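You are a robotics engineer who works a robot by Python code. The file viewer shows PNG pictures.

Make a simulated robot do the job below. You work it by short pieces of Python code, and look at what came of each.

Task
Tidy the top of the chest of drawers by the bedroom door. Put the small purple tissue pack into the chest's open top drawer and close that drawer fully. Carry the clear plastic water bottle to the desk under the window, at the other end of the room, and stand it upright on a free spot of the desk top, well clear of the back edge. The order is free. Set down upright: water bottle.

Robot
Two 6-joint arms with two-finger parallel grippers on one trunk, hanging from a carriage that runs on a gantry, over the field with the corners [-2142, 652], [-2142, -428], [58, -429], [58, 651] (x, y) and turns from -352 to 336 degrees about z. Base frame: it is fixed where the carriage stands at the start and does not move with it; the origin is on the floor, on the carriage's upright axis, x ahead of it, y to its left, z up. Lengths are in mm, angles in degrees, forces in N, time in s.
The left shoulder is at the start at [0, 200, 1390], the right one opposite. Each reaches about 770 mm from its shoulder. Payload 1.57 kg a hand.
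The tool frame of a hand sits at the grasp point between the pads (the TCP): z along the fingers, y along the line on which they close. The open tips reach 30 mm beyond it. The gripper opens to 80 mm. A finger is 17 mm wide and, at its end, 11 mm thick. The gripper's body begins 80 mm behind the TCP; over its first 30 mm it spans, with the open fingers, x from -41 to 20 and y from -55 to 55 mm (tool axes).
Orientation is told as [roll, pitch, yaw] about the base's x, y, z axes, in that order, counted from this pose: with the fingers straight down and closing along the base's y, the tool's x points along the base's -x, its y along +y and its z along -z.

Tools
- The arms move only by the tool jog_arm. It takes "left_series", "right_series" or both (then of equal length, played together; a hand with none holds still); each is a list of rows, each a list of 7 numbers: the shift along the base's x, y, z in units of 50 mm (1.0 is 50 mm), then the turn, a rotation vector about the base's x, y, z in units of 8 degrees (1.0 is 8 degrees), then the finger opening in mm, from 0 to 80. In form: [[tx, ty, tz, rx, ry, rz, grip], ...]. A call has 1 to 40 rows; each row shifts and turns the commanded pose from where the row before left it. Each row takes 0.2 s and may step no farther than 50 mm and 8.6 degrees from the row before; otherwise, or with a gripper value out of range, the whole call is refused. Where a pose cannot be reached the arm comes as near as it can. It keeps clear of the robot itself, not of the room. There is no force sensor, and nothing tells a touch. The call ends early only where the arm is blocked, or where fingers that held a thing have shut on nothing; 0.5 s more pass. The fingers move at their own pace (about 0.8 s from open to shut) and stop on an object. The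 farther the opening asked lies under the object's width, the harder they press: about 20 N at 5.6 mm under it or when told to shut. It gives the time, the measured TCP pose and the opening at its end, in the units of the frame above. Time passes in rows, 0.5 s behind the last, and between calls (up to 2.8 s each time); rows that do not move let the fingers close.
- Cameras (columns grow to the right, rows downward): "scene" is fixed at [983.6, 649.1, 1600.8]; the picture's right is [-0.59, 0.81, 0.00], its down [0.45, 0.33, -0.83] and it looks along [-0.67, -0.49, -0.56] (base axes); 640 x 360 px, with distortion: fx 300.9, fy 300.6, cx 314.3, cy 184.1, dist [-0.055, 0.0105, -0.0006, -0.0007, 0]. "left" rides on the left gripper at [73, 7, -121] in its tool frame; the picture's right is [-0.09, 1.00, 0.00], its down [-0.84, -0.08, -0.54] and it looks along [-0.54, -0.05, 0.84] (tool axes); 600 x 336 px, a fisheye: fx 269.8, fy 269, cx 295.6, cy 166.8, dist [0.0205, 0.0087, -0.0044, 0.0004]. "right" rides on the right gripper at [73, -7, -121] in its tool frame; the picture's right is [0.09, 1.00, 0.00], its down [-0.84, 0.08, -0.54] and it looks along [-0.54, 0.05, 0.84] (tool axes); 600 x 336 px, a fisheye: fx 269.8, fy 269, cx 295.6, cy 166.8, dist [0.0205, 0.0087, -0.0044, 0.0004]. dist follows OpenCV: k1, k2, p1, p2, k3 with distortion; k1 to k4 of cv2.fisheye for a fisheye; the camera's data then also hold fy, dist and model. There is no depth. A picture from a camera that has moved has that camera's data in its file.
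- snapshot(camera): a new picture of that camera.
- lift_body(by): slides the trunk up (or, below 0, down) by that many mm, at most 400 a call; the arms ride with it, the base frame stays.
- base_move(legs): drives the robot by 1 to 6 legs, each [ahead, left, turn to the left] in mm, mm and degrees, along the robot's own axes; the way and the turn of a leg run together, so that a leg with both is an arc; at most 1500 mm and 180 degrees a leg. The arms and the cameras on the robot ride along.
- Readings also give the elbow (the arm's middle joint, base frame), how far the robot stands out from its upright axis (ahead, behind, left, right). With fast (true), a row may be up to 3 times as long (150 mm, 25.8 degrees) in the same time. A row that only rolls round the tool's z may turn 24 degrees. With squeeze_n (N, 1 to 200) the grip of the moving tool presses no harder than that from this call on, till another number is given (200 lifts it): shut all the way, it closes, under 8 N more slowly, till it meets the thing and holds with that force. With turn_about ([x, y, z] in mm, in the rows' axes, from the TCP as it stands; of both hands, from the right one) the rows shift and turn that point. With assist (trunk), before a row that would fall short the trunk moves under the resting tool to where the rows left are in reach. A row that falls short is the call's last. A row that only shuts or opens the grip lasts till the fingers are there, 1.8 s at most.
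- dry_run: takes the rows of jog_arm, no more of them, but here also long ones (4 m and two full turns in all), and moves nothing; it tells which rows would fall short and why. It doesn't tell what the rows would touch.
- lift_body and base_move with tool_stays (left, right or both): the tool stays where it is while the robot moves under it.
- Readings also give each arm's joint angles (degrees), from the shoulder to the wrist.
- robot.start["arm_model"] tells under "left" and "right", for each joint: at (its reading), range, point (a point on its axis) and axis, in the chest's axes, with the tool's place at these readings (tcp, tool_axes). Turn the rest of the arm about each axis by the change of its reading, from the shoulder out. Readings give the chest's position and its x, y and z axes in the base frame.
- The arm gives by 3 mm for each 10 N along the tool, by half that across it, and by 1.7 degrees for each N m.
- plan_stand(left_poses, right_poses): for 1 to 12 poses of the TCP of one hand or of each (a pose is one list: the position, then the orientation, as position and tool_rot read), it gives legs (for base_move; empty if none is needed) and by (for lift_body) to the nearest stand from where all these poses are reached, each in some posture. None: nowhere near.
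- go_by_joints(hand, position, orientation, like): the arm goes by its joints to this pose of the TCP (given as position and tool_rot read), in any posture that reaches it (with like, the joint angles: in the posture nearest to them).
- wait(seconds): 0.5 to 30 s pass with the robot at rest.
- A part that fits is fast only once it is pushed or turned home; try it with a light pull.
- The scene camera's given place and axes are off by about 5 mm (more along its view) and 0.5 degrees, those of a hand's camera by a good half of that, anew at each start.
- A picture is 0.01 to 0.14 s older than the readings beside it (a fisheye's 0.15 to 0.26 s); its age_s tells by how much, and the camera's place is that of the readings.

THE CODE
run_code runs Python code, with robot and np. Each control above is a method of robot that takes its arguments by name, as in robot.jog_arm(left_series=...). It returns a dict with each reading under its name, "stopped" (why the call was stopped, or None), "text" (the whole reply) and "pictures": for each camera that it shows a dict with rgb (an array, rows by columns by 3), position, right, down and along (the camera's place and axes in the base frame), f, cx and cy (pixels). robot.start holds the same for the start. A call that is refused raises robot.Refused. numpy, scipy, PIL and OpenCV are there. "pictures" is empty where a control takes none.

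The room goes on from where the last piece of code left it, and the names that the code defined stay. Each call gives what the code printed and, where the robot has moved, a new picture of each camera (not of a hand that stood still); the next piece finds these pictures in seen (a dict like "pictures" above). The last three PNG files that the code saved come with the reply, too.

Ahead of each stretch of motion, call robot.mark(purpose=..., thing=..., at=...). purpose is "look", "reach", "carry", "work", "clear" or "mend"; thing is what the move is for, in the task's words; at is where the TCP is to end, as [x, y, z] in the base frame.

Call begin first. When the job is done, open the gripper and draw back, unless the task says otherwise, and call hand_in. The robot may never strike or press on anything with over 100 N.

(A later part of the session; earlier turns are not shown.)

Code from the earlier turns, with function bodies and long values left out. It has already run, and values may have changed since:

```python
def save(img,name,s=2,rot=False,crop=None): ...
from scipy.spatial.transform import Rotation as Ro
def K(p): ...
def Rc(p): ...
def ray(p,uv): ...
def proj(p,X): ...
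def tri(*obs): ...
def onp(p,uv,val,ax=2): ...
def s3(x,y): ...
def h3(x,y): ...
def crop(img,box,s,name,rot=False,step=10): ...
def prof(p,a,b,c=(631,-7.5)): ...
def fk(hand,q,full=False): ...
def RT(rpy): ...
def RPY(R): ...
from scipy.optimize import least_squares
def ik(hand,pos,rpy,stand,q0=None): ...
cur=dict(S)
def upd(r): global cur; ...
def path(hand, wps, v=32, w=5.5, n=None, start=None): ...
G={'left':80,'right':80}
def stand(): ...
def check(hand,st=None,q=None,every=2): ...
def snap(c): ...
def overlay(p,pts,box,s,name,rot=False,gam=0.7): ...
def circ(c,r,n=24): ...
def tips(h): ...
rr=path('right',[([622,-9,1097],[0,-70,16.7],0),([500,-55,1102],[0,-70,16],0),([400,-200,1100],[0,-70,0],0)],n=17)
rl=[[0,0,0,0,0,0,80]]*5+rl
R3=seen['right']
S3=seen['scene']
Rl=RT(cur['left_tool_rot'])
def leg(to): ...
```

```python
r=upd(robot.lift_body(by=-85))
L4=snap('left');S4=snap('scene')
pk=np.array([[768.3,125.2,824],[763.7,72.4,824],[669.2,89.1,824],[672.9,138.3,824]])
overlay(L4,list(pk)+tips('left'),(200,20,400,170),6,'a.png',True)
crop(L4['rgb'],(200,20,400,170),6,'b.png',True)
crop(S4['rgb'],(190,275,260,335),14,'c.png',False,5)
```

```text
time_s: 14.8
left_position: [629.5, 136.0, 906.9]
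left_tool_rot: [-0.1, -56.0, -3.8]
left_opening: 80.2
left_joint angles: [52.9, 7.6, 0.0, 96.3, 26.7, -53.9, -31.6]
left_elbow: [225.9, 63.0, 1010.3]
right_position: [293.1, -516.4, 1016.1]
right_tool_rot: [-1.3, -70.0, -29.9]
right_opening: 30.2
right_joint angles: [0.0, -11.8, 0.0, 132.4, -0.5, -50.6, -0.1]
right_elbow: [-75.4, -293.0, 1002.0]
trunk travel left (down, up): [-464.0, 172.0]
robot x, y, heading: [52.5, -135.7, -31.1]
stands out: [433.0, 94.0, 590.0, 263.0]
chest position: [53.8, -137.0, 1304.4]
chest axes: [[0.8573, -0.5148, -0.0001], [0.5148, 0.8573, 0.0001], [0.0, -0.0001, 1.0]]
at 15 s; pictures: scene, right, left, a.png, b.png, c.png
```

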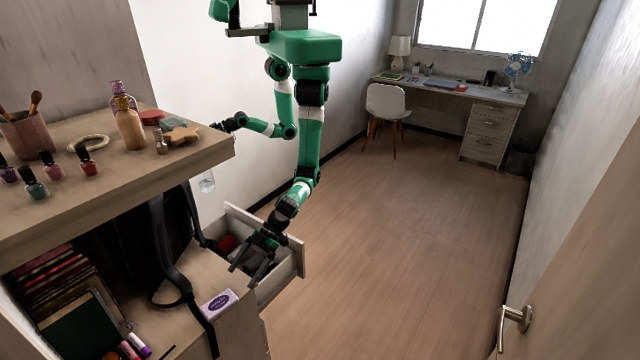

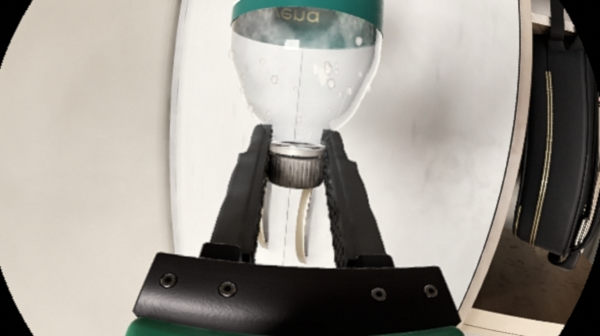

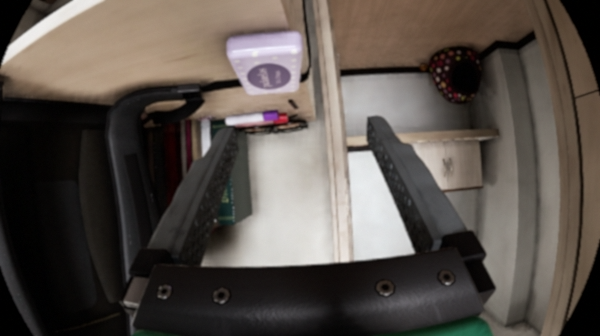

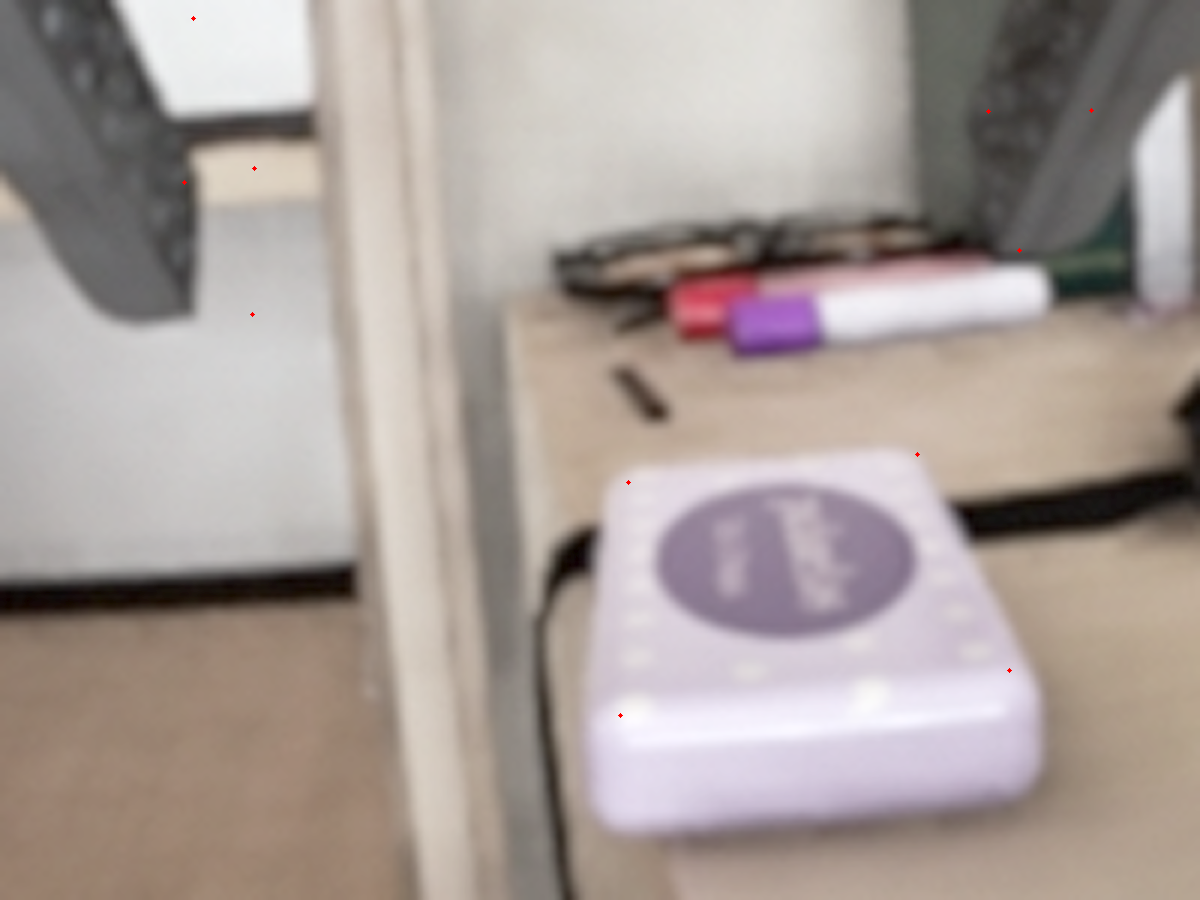

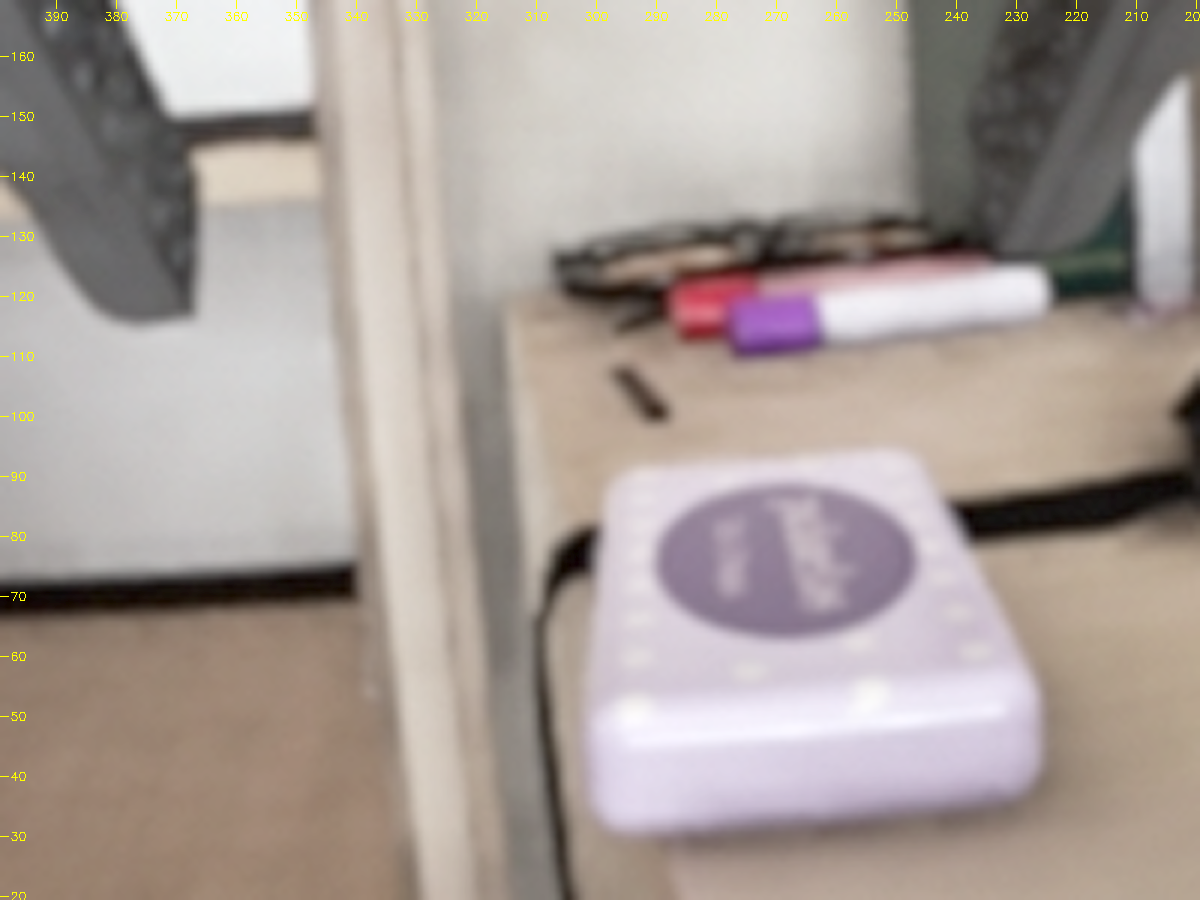

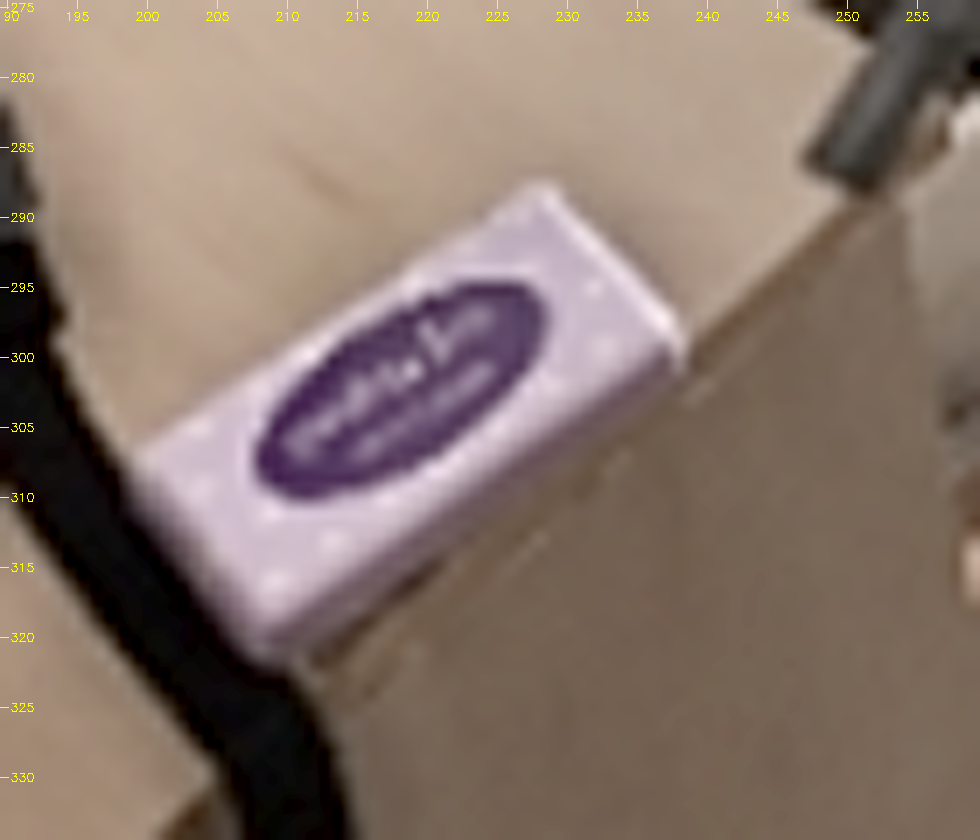

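```python
def adj(p,h,x,pose=None):
    R=RT((pose or cur)[h+'_tool_rot']);dR=Ro.from_rotvec(R@np.radians(x[3:])).as_matrix()
    q=dict(p);q['position']=p['position']+R@x[:3]
    for k in('right','down','along'): q[k]=dR@p[k]
    return q
R=RT(cur['left_tool_rot']);T=np.array(cur['left_position'])
mod=[T+R@v for v in ([8.5,40.1,30],[-8.5,40.1,30],[8.5,-40.1,30],[-8.5,-40.1,30])]
obs=np.array([[367.5,116.5],[366.5,142],[233,127.5],[237.8,151.5]])
f=lambda x:np.r_[(proj(adj(L4,'left',x),mod)-obs).ravel()/1.2,x[:3]/3,x[3:]/.3]
CL=least_squares(f,np.zeros(6)).x;print(CL.round(2),f(CL).round(1))
for nm,p in(('raw',L4),('adj',adj(L4,'left',CL))):
    print(nm,'ellipse',tri((p,(268.3,77.5)),(S4,(218,302.2))),onp(p,(268.3,77.5),824))
    print([onp(p,uv,821) for uv in[(302,50),(298.7,87),(226.5,54),(245,91)]],'bottom',onp(p,(290,30.5),802),onp(p,(235,35.5),802))
print([onp(S4,uv,824) for uv in[(228,287),(198.5,307.3),(207.5,320.5),(238.7,298.7),(218,302.2)]])
# finger tips in the scene picture
print(proj(S4,[T+R@v for v in ([0,45.5,30],[0,-45.5,30])]))
overlay(S4,[T+R@[x,y,30] for x in(-8.5,8.5) for y in(-51,-40,40,51)],(210,240,290,310),12,'a.png')
```

```text
[-2.59 -4.03  6.08  0.11  0.01  0.02] [-0.7  0.1 -0.6 -0.2  0.3 -0.1  0.7  0.1 -0.9 -1.3  2.   0.4  0.   0.1]
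raw ellipse (array([718.9, 106.8, 825.8]), [0.2, 0.2]) [723.2 106.  824. ]
[array([679.8, 142.2, 821. ]), array([771.4, 129.4, 821. ]), array([667.3,  85.9, 821. ]), array([762.3,  71.1, 821. ])] bottom [680.  134.2 802. ] [674.   90.6 802. ]
adj ellipse (array([718.7, 104.6, 825.9]), [1.7, 1.7]) [726.  101.7 824. ]
[array([683.3, 137.5, 821. ]), array([773.6, 124.7, 821. ]), array([671.,  82., 821.]), array([764.6,  67.2, 821. ])] bottom [684.  129.5 802. ] [678.   86.4 802. ]
[array([664.2,  87.3, 824. ]), array([763.8,  73.3, 824. ]), array([774.7, 128.5, 824. ]), array([673.3, 145.5, 824. ]), array([718.3, 105.3, 824. ])]
[[247.78731665 286.8066782 ]
 [228.03780529 270.3987569 ]]
at 15 s; pictures: a.png
```

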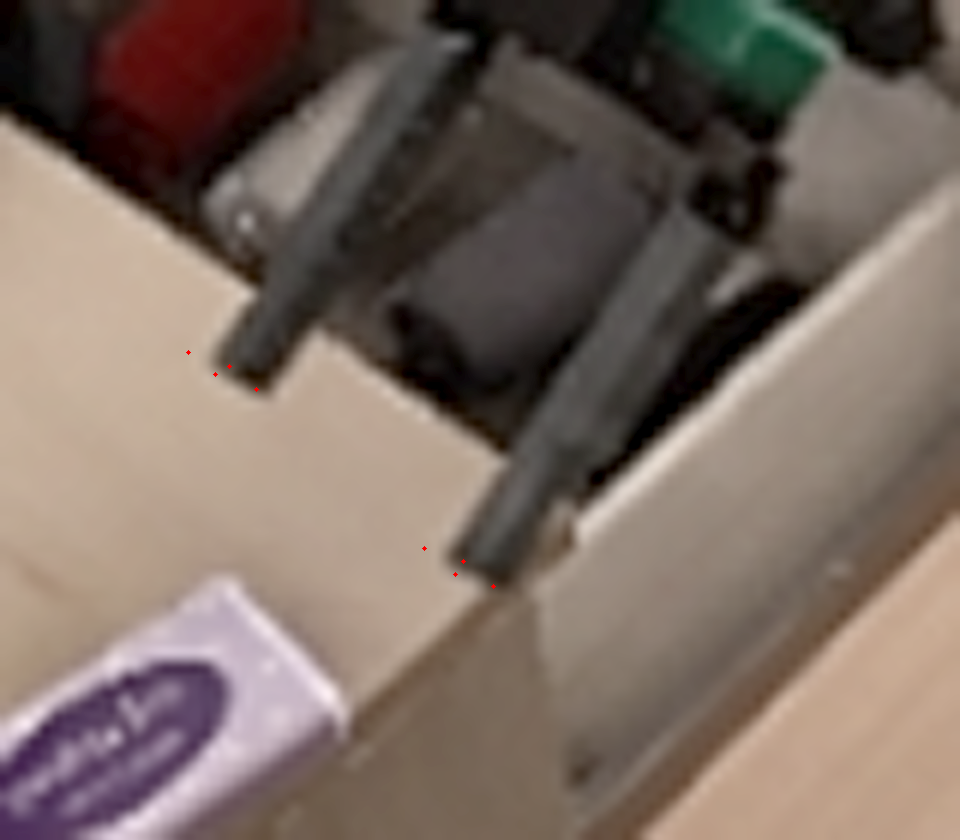

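```python
rl=path('left',[([680,108.5,872],[0,-47,-9],80),([708,104,836],[0,-32.5,-9],80)],n=8)
check('left',every=1)
d=robot.dry_run(left_series=rl);print(d['text'])
if 'every row' in d['text']:
    r=upd(robot.jog_arm(left_series=rl))
    L5=snap('left');S5=snap('scene')
    crop(L5['rgb'],(180,50,420,230),5,'b.png',True);crop(S5['rgb'],(180,245,280,335),10,'c.png')
```

```text
0 [630. 136. 907.] [ 52.6   7.6   0.   96.3  26.2 -53.7 -31.1] 0.0
1 [637. 131. 902.] [ 51.4   9.2   0.   93.9  25.3 -53.7 -30.5] 0.0
2 [652. 122. 893.] [ 49.3  12.5   0.   88.9  23.6 -53.7 -29.7] 0.0
3 [671. 112. 880.] [ 47.1  17.5   0.   81.   22.2 -53.8 -29.6] 0.0
4 [684. 108. 868.] [ 45.9  22.2   0.   73.3  20.8 -54.3 -29.6] 0.0
5 [695. 106. 857.] [ 44.5  27.1   0.   65.2  17.9 -54.7 -27.8] 0.0
6 [703. 104. 846.] [ 43.4  32.3   0.   56.   15.5 -54.4 -26.5] 0.0
7 [707. 104. 839.] [ 42.8  35.9   0.   49.3  14.2 -53.9 -25.9] 0.0
8 [708. 104. 836.] [ 42.5  37.8   0.   45.7  13.5 -53.5 -25.6] 0.0
every row is in reach
time_s: 16.9
left_position: [707.4, 103.7, 836.3]
left_tool_rot: [0.1, -32.4, -9.1]
left_opening: 80.2
left_joint angles: [42.6, 37.9, 0.0, 45.6, 13.6, -53.6, -25.9]
left_elbow: [365.1, 77.7, 1086.5]
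right_position: [293.4, -515.4, 1015.6]
right_tool_rot: [-1.3, -70.0, -29.9]
right_opening: 30.2
right_joint angles: [0.0, -11.8, 0.0, 132.3, -0.5, -50.4, -0.1]
right_elbow: [-75.4, -293.0, 1002.0]
left joints allow a turn about the tool's z of: [140.0, -190.0]
trunk travel left (down, up): [-464.0, 172.0]
robot x, y, heading: [52.5, -135.7, -31.1]
stands out: [477.0, 94.0, 600.0, 263.0]
chest position: [53.9, -137.0, 1304.5]
chest axes: [[0.8573, -0.5148, 0.0], [0.5148, 0.8573, 0.0001], [-0.0001, -0.0001, 1.0]]
at 17 s; pictures: scene, left, b.png, c.png
```

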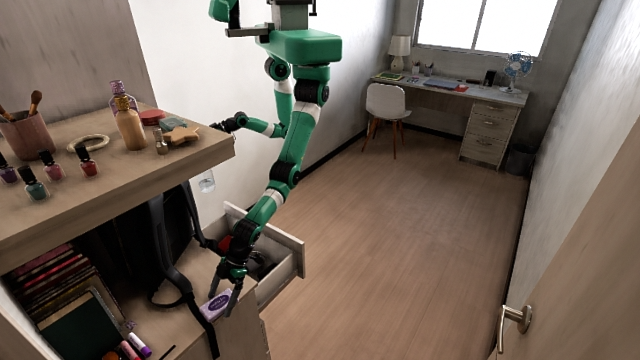

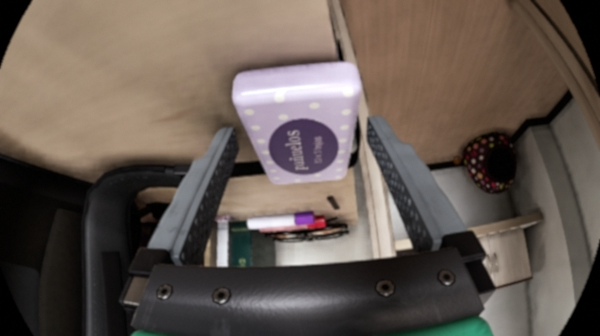

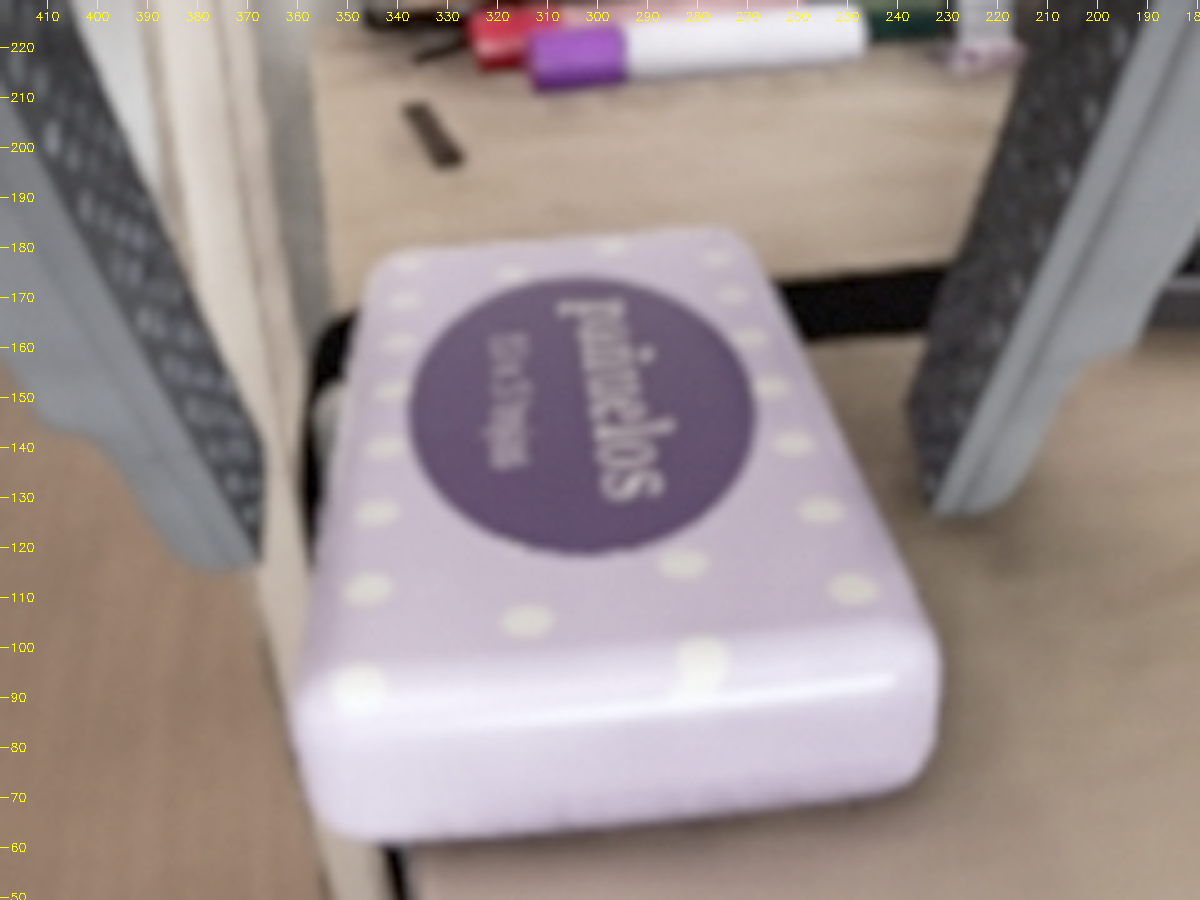

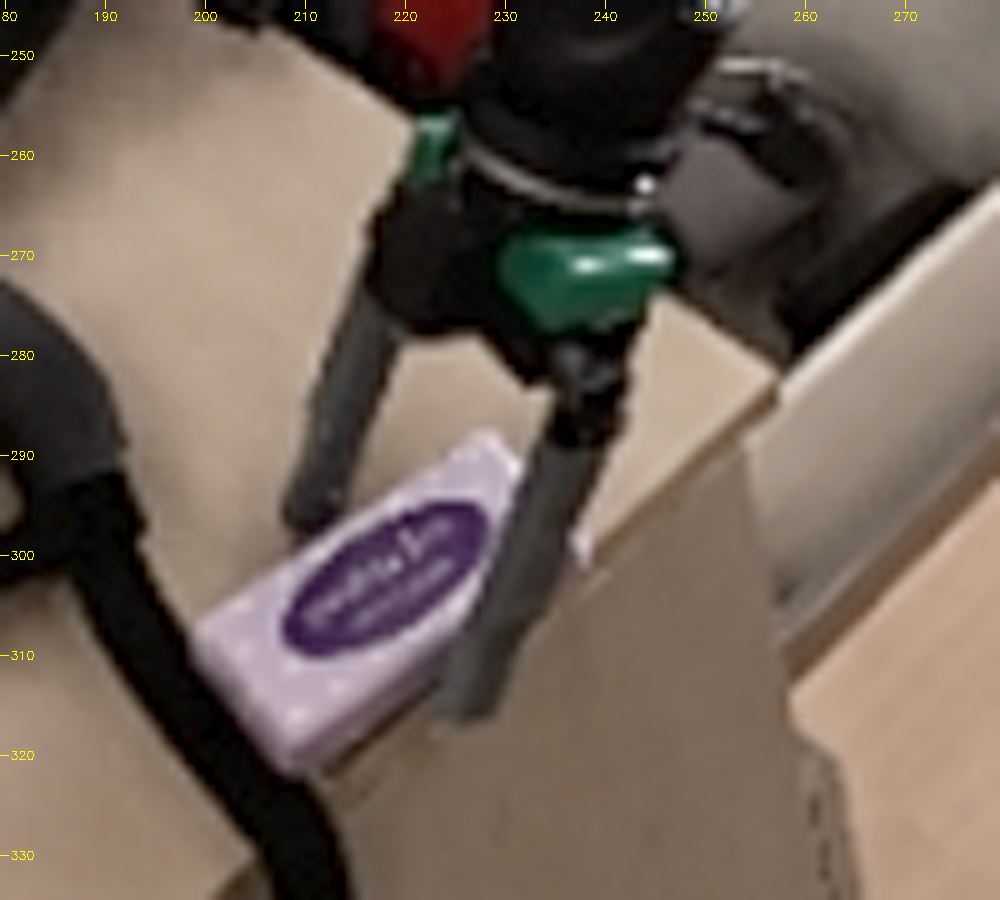

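```python
A4=adj(L4,'left',CL,{'left_tool_rot':[-0.1,-56,-3.8]});A5=adj(L5,'left',CL)
for a,b in[((313.5,105),(274.3,57.5)),((249,111.5),(237,61)),((283,116.5),(256,62)),((345.5,111.5),(293,60)),((340,61),(293,30)),((245,70.5),(233,35.5))]:
    print(tri((A5,a),(A4,b)),tri((L5,a),(L4,b)))
print(tri((A5,(303,150)),(S5,(218,302.2))))
print(np.round(tips('left'),1))
```

```text
(array([676.5, 116. , 827.4]), [1.2, 1.2]) (array([681. , 119.5, 823.8]), [0.7, 0.7])
(array([668.9,  90.1, 829.6]), [0.8, 0.8]) (array([673.5,  91.3, 825.8]), [1.0, 1.0])
(array([679.7, 101.6, 827.7]), [0.8, 0.8]) (array([686.1, 103.5, 823.2]), [0.6, 0.6])
(array([686.3, 128.7, 826.6]), [1.2, 1.2]) (array([690.2, 133.3, 823.8]), [0.4, 0.4])
(array([674.8, 131. , 806.5]), [1.8, 1.8]) (array([676.2, 135.8, 803.6]), [1.2, 1.2])
(array([664.2,  89. , 810.1]), [0.7, 0.7]) (array([666. ,  91. , 806.6]), [0.7, 0.7])
(array([718. , 102.8, 823.5]), [1.8, 1.8])
[[724.1  60.5 815.5]
 [708.2  63.  840.8]
 [736.7 139.7 815.6]
 [720.8 142.2 840.9]
 [709.9  62.7 806.4]
 [694.   65.2 831.7]
 [722.5 141.9 806.5]
 [706.6 144.4 831.8]]
at 17 s; pictures: none, as the robot has not moved
```

```python
r=upd(robot.jog_arm(left_series=[[0,0,0,0,0,0,0]],squeeze_n=12));G['left']=0
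Lg=snap('left');grasp=(np.array(cur['left_position']),list(cur['left_tool_rot']))
crop(L4['rgb'],(0,0,160,100),7,'a.png')
print([onp(A4,uv,802) for uv in[(3,70),(50,33),(103,1)]])
rl=path('left',[([692,103,868],[0,-45,-9],0),([580,45,872],[0,-53,-6],0),([505,0,855],[0,-50,-6],0),([500,-8,785],[0,-37,-6],0)],n=14)
check('left',every=1)
def clear_report():
    Q,RR=path.last;Rg=RT(grasp[1]);Rz=Ro.from_euler('z',-9,degrees=True).as_matrix()
    pk=np.array([Rg.T@(np.array([720,101.7,814.5])+Rz@[a,b,c]-grasp[0]) for a in(-53,53) for b in(-28,28) for c in(-12,12)])
    for q,R in zip(Q,RR.as_matrix()):
        p=q+pk@R.T;c=q+np.array([[82,7,-118],[93,7,-142]])@R.T
        print(q.round(),'pack x',p[:,0].min().round(),p[:,0].max().round(),'z',p[:,2].min().round(),p[:,2].max().round(),'cam',c[:,[0,2]].round().ravel())
clear_report();print(robot.dry_run(left_series=rl)['text'])
```

```text
time_s: 20.1
left_position: [707.8, 105.5, 834.8]
left_tool_rot: [-0.1, -32.6, -9.1]
left_opening: 19.1
left_joint angles: [42.7, 37.6, 0.0, 46.0, 13.9, -53.5, -26.1]
left_elbow: [360.6, 77.9, 1087.1]
right_position: [293.5, -515.2, 1015.5]
right_tool_rot: [-1.3, -70.0, -29.9]
right_opening: 30.2
right_joint angles: [0.0, -11.8, 0.0, 132.2, -0.5, -50.4, -0.1]
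right_elbow: [-75.4, -293.0, 1002.0]
left joints allow a turn about the tool's z of: [140.0, -190.0]
trunk travel left (down, up): [-464.0, 172.0]
robot x, y, heading: [52.5, -135.7, -31.1]
stands out: [466.0, 94.0, 572.0, 263.0]
chest position: [54.0, -136.9, 1304.6]
chest axes: [[0.8573, -0.5148, 0.0], [0.5148, 0.8573, 0.0003], [-0.0001, -0.0002, 1.0]]
[array([ 599.1, -126.5,  802. ]), array([595.1, -32.6, 802. ]), array([593.3,  27.6, 802. ])]
0 [708. 106. 835.] [ 42.8  38.    0.   45.   14.  -53.  -26.3] 0.0
1 [707. 105. 841.] [ 43.1  35.8   0.   49.7  14.6 -54.  -26.4] 0.0
2 [704. 105. 853.] [ 43.6  31.8   0.   58.   16.  -55.  -26.7] 0.8
3 [696. 104. 866.] [ 44.5  26.    0.   68.2  18.6 -54.9 -27.7] 0.0
4 [683. 100. 869.] [ 44.7  21.1   0.   74.8  19.8 -53.6 -27.8] 0.0
5 [659.  88. 871.] [ 43.7  14.5   0.   83.9  18.8 -53.6 -25.5] 0.0
6 [627.  71. 871.] [ 41.9   6.8   0.   93.3  17.2 -52.7 -22.4] 0.0
7 [596.  54. 872.] [ 39.3  -0.7   0.  101.1  15.  -50.3 -18.9] 0.0
8 [567.  38. 872.] [ 36.3  -6.7   0.  106.9  11.8 -48.7 -14.7] 0.0
9 [535.  20. 867.] [ 31.9 -12.5   0.  112.    7.1 -48.3  -9. ] 0.0
10 [510.   4. 860.] [ 27.1 -16.7   0.  114.3   2.1 -47.1  -2.7] 0.0
11 [503.  -2. 848.] [ 24.7 -16.4   0.  113.3  -0.3 -49.6   0.5] 0.0
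12 [501.  -6. 821.] [ 23.6 -13.9   0.  108.4  -1.3 -52.3   1.9] 0.0
13 [500.  -8. 798.] [ 23.2 -11.8   0.  103.1  -1.5 -52.6   2.4] 0.0
14 [500.  -8. 785.] [ 23.2 -10.6   0.  100.   -1.4 -52.4   2.4] 0.0
[708. 106. 835.] pack x 663.0 777.0 z 802.0 826.0 cam [578. 890. 556. 904.]
[707. 105. 841.] pack x 663.0 777.0 z 808.0 835.0 cam [576. 892. 554. 906.]
[704. 105. 853.] pack x 661.0 776.0 z 817.0 851.0 cam [570. 896. 547. 908.]
[696. 104. 866.] pack x 653.0 769.0 z 827.0 870.0 cam [558. 897. 534. 907.]
[683. 100. 869.] pack x 642.0 757.0 z 828.0 876.0 cam [544. 892. 519. 900.]
[659.  88. 871.] pack x 618.0 733.0 z 829.0 880.0 cam [518. 888. 493. 896.]
[627.  71. 871.] pack x 588.0 702.0 z 829.0 883.0 cam [486. 884. 461. 891.]
[596.  54. 872.] pack x 557.0 671.0 z 828.0 886.0 cam [454. 880. 428. 886.]
[567.  38. 872.] pack x 529.0 642.0 z 827.0 886.0 cam [425. 878. 400. 884.]
[535.  20. 867.] pack x 497.0 610.0 z 824.0 881.0 cam [393. 876. 368. 883.]
[510.   4. 860.] pack x 471.0 585.0 z 817.0 872.0 cam [368. 871. 343. 878.]
[503.  -2. 848.] pack x 464.0 577.0 z 806.0 856.0 cam [362. 867. 337. 875.]
[501.  -6. 821.] pack x 460.0 573.0 z 782.0 824.0 cam [362. 853. 338. 864.]
[500.  -8. 798.] pack x 458.0 571.0 z 761.0 796.0 cam [364. 838. 340. 850.]
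[500.  -8. 785.] pack x 458.0 570.0 z 750.0 782.0 cam [365. 830. 342. 842.]
every row is in reach
at 20 s; pictures: scene, left, a.png
```

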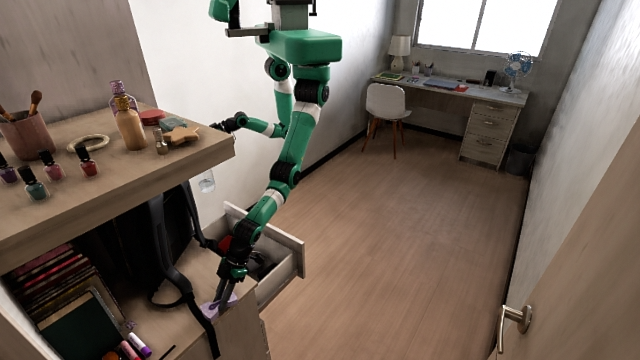

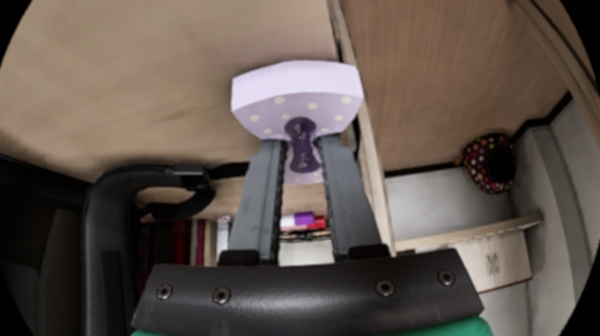

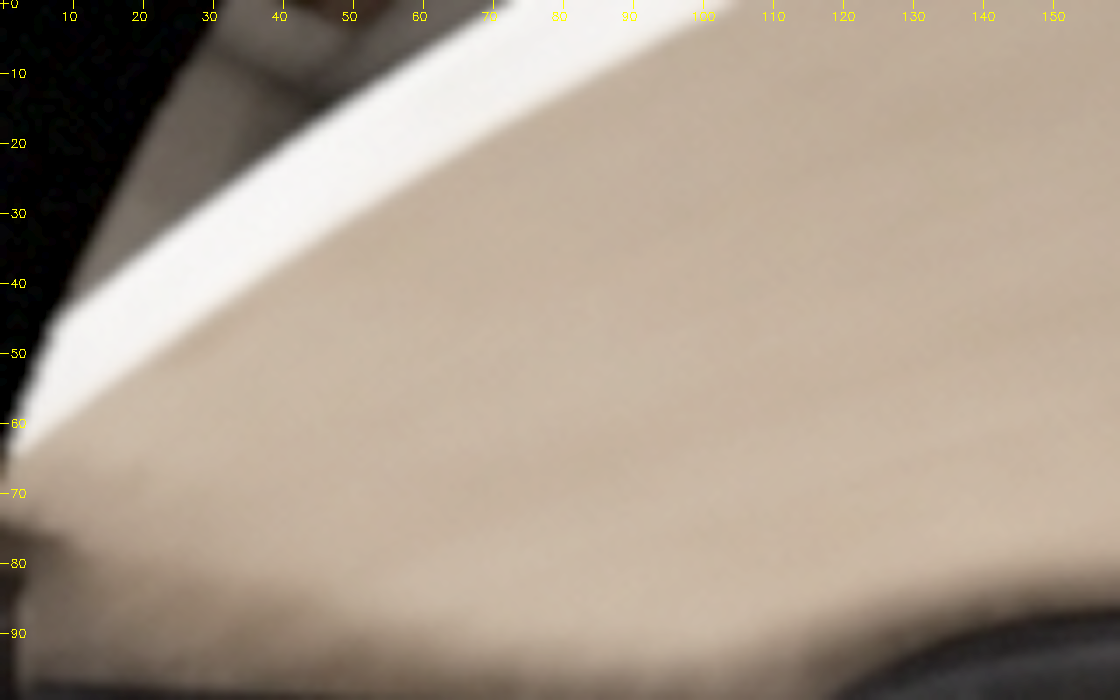

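```python
robot.mark(purpose='carry',thing='purple tissue pack',at=[545,-10,660])
G['left']=38
rl=[[0,0,0,0,0,0,38]]+path('left',[([692,103,868],[0,-45,-9],38)],n=4)
r=upd(robot.jog_arm(left_series=rl))
crop(snap('scene')['rgb'],(180,235,280,335),9,'c.png')
```

```text
time_s: 21.9
left_position: [692.1, 101.2, 869.8]
left_tool_rot: [0.0, -44.7, -9.2]
left_opening: 38.3
left_joint angles: [44.6, 24.0, 0.0, 70.9, 19.6, -54.2, -28.3]
left_elbow: [304.5, 70.9, 1043.3]
right_position: [293.4, -515.4, 1015.6]
right_tool_rot: [-1.4, -70.0, -29.9]
right_opening: 30.2
right_joint angles: [0.0, -11.8, 0.0, 132.3, -0.5, -50.4, -0.1]
right_elbow: [-75.4, -293.0, 1002.0]
left joints allow a turn about the tool's z of: [140.0, -200.0]
trunk travel left (down, up): [-464.0, 172.0]
robot x, y, heading: [52.5, -135.7, -31.1]
stands out: [461.0, 94.0, 571.0, 263.0]
chest position: [53.9, -137.0, 1304.5]
chest axes: [[0.8573, -0.5148, -0.0001], [0.5148, 0.8573, 0.0001], [0.0, -0.0001, 1.0]]
at 22 s; pictures: scene, left, c.png
```

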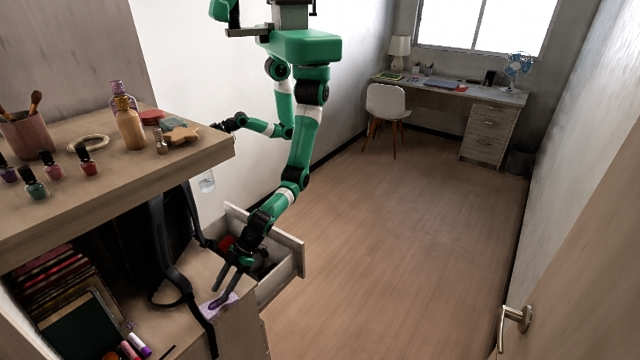

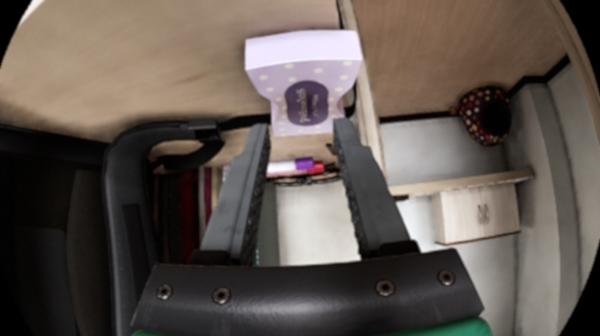

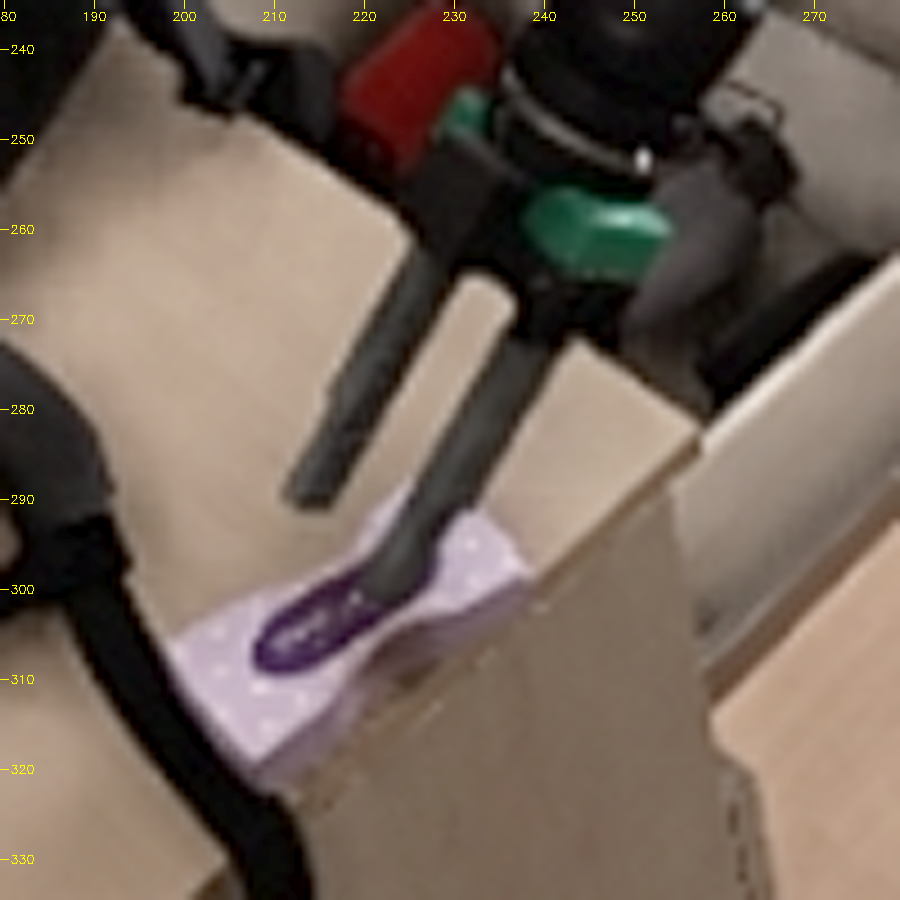

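```python
robot.mark(purpose='mend',thing='purple tissue pack',at=[708,105,835])
G['left']=68
rl=path('left',[([708,105,835],[0,-32.5,-9],68)],n=5)+[[0,0,0,0,0,0,0]]
r=upd(robot.jog_arm(left_series=rl,squeeze_n=6));G['left']=0
crop(snap('scene')['rgb'],(180,235,280,335),9,'c.png')
```

```text
time_s: 28.4
left_position: [708.6, 105.4, 837.1]
left_tool_rot: [-0.7, -32.7, -8.5]
left_opening: 56.1
left_joint angles: [42.9, 38.0, 0.0, 45.0, 14.5, -53.2, -26.4]
left_elbow: [367.5, 79.0, 1087.1]
right_position: [293.2, -515.6, 1015.6]
right_tool_rot: [-1.4, -70.0, -29.9]
right_opening: 30.2
right_joint angles: [0.0, -11.8, 0.0, 132.2, -0.5, -50.4, -0.1]
right_elbow: [-75.4, -293.0, 1002.0]
left joints allow a turn about the tool's z of: [140.0, -190.0]
trunk travel left (down, up): [-464.0, 172.0]
robot x, y, heading: [52.5, -135.7, -31.1]
stands out: [473.0, 94.0, 589.0, 263.0]
chest position: [53.8, -137.2, 1304.5]
chest axes: [[0.8573, -0.5148, 0.0], [0.5148, 0.8573, -0.0002], [0.0001, 0.0001, 1.0]]
at 29 s; pictures: scene, left, c.png
```

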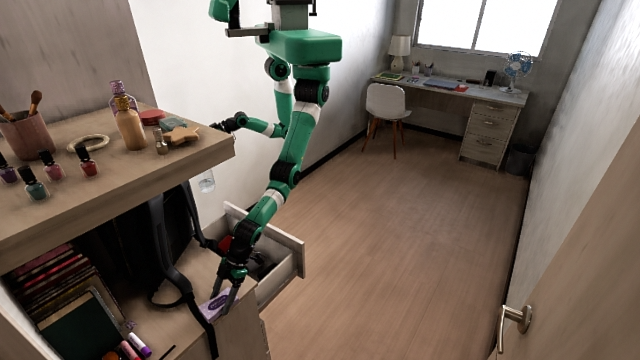

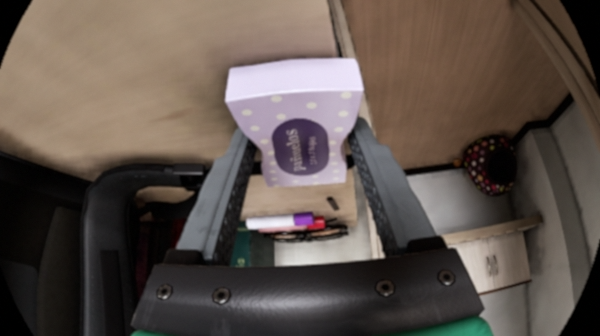

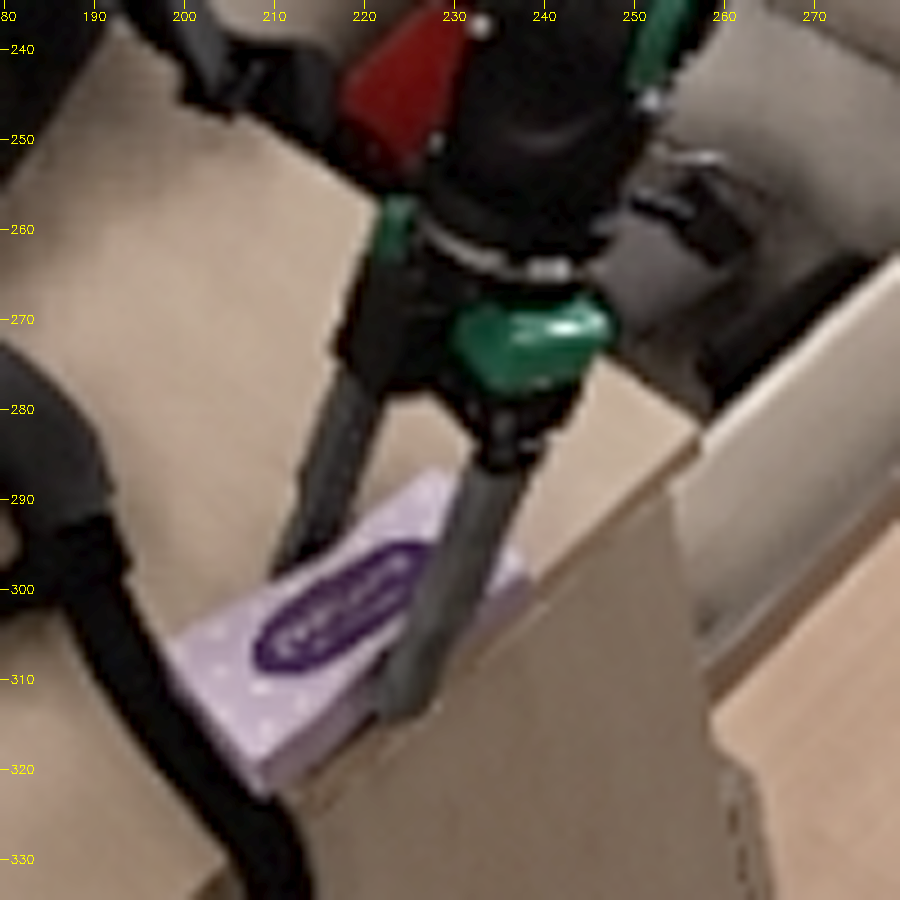

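```python
r=robot.wait(seconds=1.0);cur.update(r);print(r['time_s'],r['left_opening'],r['left_position'],r['left_tool_rot'],r['stopped'])
L6=snap('left');crop(L6['rgb'],(180,40,420,220),5,'b.png',True)
```

```text
31.8 56.1 [708.6, 105.4, 837.1] [-0.7, -32.7, -8.5] None
at 32 s; pictures: scene, b.png
```

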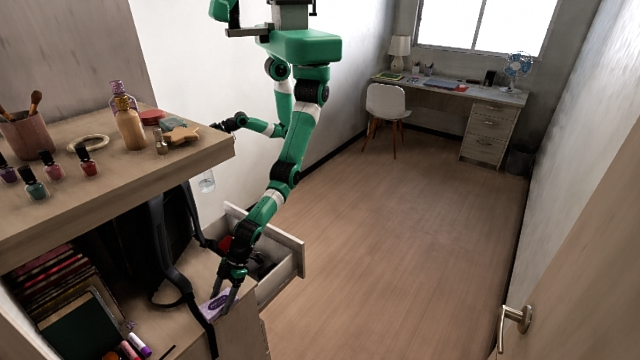

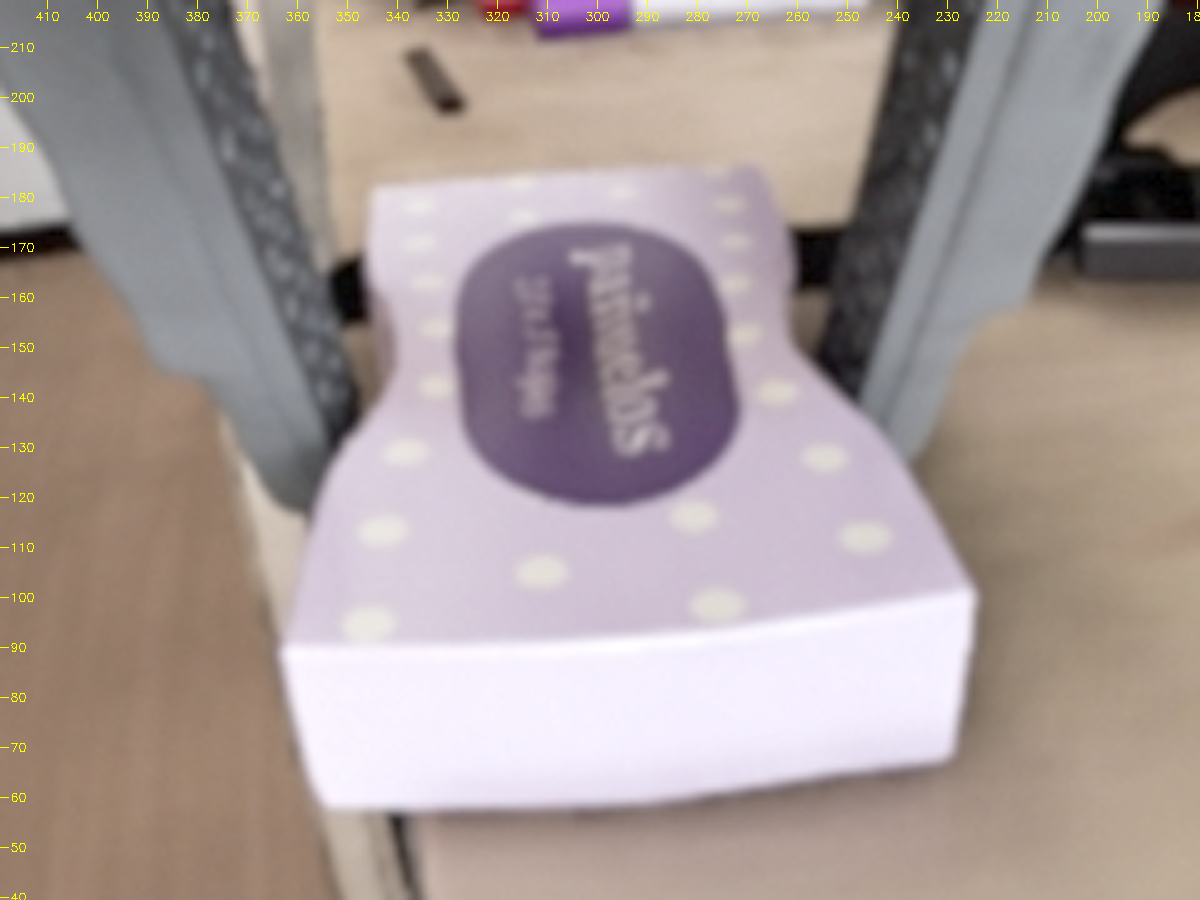

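```python
grasp=(np.array(cur['left_position']),list(cur['left_tool_rot']))
robot.mark(purpose='carry',thing='purple tissue pack',at=[545,-10,660])
rl=path('left',[([694,101,865],[0,-44,-9],0)],n=4)
r=upd(robot.jog_arm(left_series=rl))
crop(snap('scene')['rgb'],(180,235,280,335),9,'c.png')
```

```text
time_s: 33.8
left_position: [694.9, 102.1, 862.2]
left_tool_rot: [0.8, -43.9, -9.3]
left_opening: 39.3
left_joint angles: [44.0, 24.7, 0.0, 68.6, 18.3, -52.9, -27.7]
left_elbow: [309.7, 69.0, 1041.6]
right_position: [293.4, -515.4, 1015.6]
right_tool_rot: [-1.4, -70.0, -29.9]
right_opening: 30.2
right_joint angles: [0.0, -11.8, 0.0, 132.3, -0.4, -50.4, -0.1]
right_elbow: [-75.4, -293.0, 1002.0]
left joints allow a turn about the tool's z of: [140.0, -200.0]
trunk travel left (down, up): [-464.0, 172.0]
robot x, y, heading: [52.5, -135.7, -31.1]
stands out: [463.0, 94.0, 573.0, 263.0]
chest position: [53.9, -137.0, 1304.5]
chest axes: [[0.8573, -0.5148, 0.0], [0.5148, 0.8573, 0.0001], [-0.0001, -0.0001, 1.0]]
at 34 s; pictures: scene, left, c.png
```

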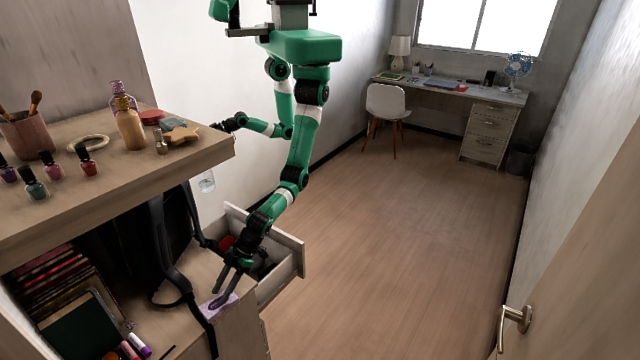

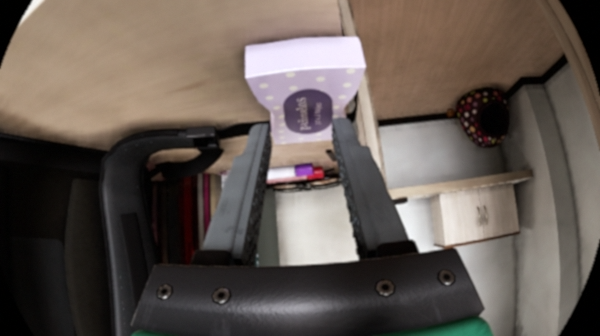

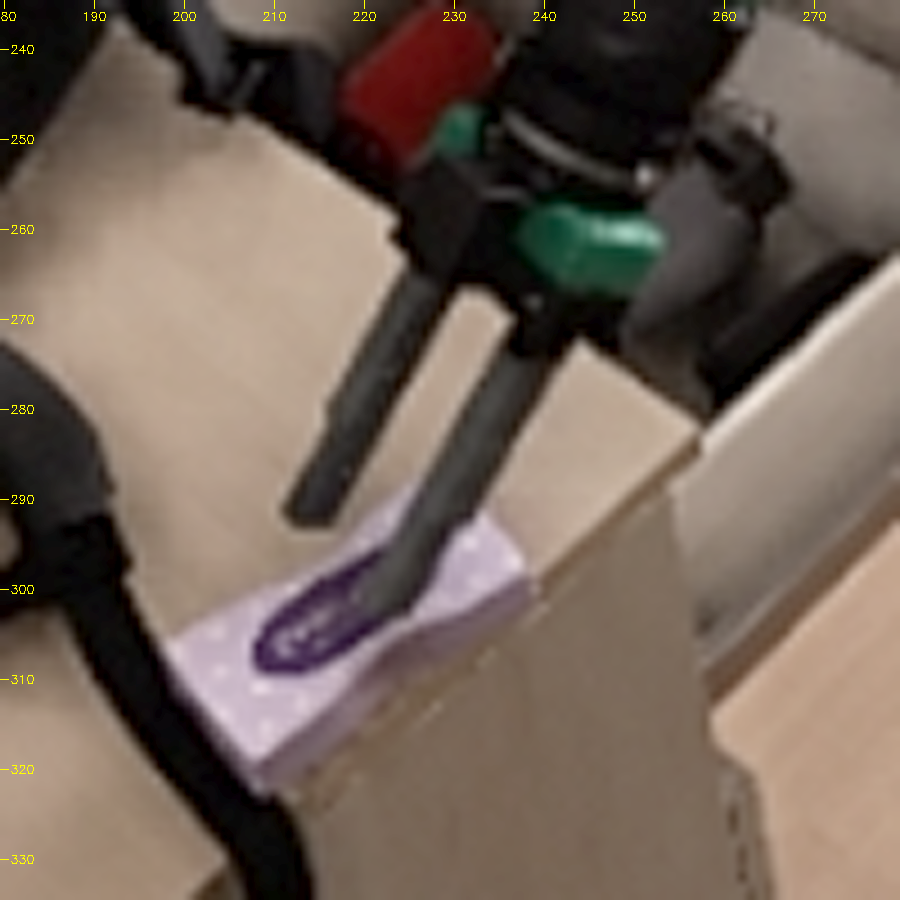

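```python
robot.mark(purpose='mend',thing='purple tissue pack',at=[708,104,840])
G['left']=68
rl=[[0,0,0,0,0,0,68]]+path('left',[([708,104,840],[0,-33.5,-9],68)],n=6)+[[0,0,0,0,0,0,68],[0,0,0,0,0,0,0]]
check('left',every=3)
r=upd(robot.jog_arm(left_series=rl,squeeze_n=8));G['left']=0
crop(snap('scene')['rgb'],(180,235,280,335),9,'c.png')
L6=snap('left');crop(L6['rgb'],(180,40,420,220),5,'b.png',True)
```

```text
0 [695. 102. 862.] [ 44.1  25.    0.   68.3  18.3 -52.8 -27.7] 0.0
3 [701. 103. 851.] [ 43.4  30.2   0.   60.   15.9 -54.4 -26.4] 0.0
6 [708. 104. 840.] [ 42.7  36.6   0.   48.4  13.9 -54.1 -25.7] 0.0
time_s: 39.9
left_position: [705.0, 103.4, 839.7]
left_tool_rot: [-0.1, -33.6, -8.9]
left_opening: 22.3
left_joint angles: [42.7, 35.8, 0.0, 49.8, 13.8, -54.4, -25.5]
left_elbow: [357.0, 78.2, 1078.8]
right_position: [293.4, -515.4, 1015.5]
right_tool_rot: [-1.2, -69.9, -30.0]
right_opening: 30.2
right_joint angles: [0.0, -11.8, 0.0, 132.2, -0.5, -50.4, -0.1]
right_elbow: [-75.4, -293.0, 1002.0]
left joints allow a turn about the tool's z of: [140.0, -190.0]
trunk travel left (down, up): [-464.0, 172.0]
robot x, y, heading: [52.5, -135.7, -31.1]
stands out: [466.0, 94.0, 572.0, 263.0]
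chest position: [53.9, -137.0, 1304.5]
chest axes: [[0.8573, -0.5148, 0.0], [0.5148, 0.8573, 0.0001], [0.0, -0.0001, 1.0]]
at 40 s; pictures: scene, left, c.png, b.png
```

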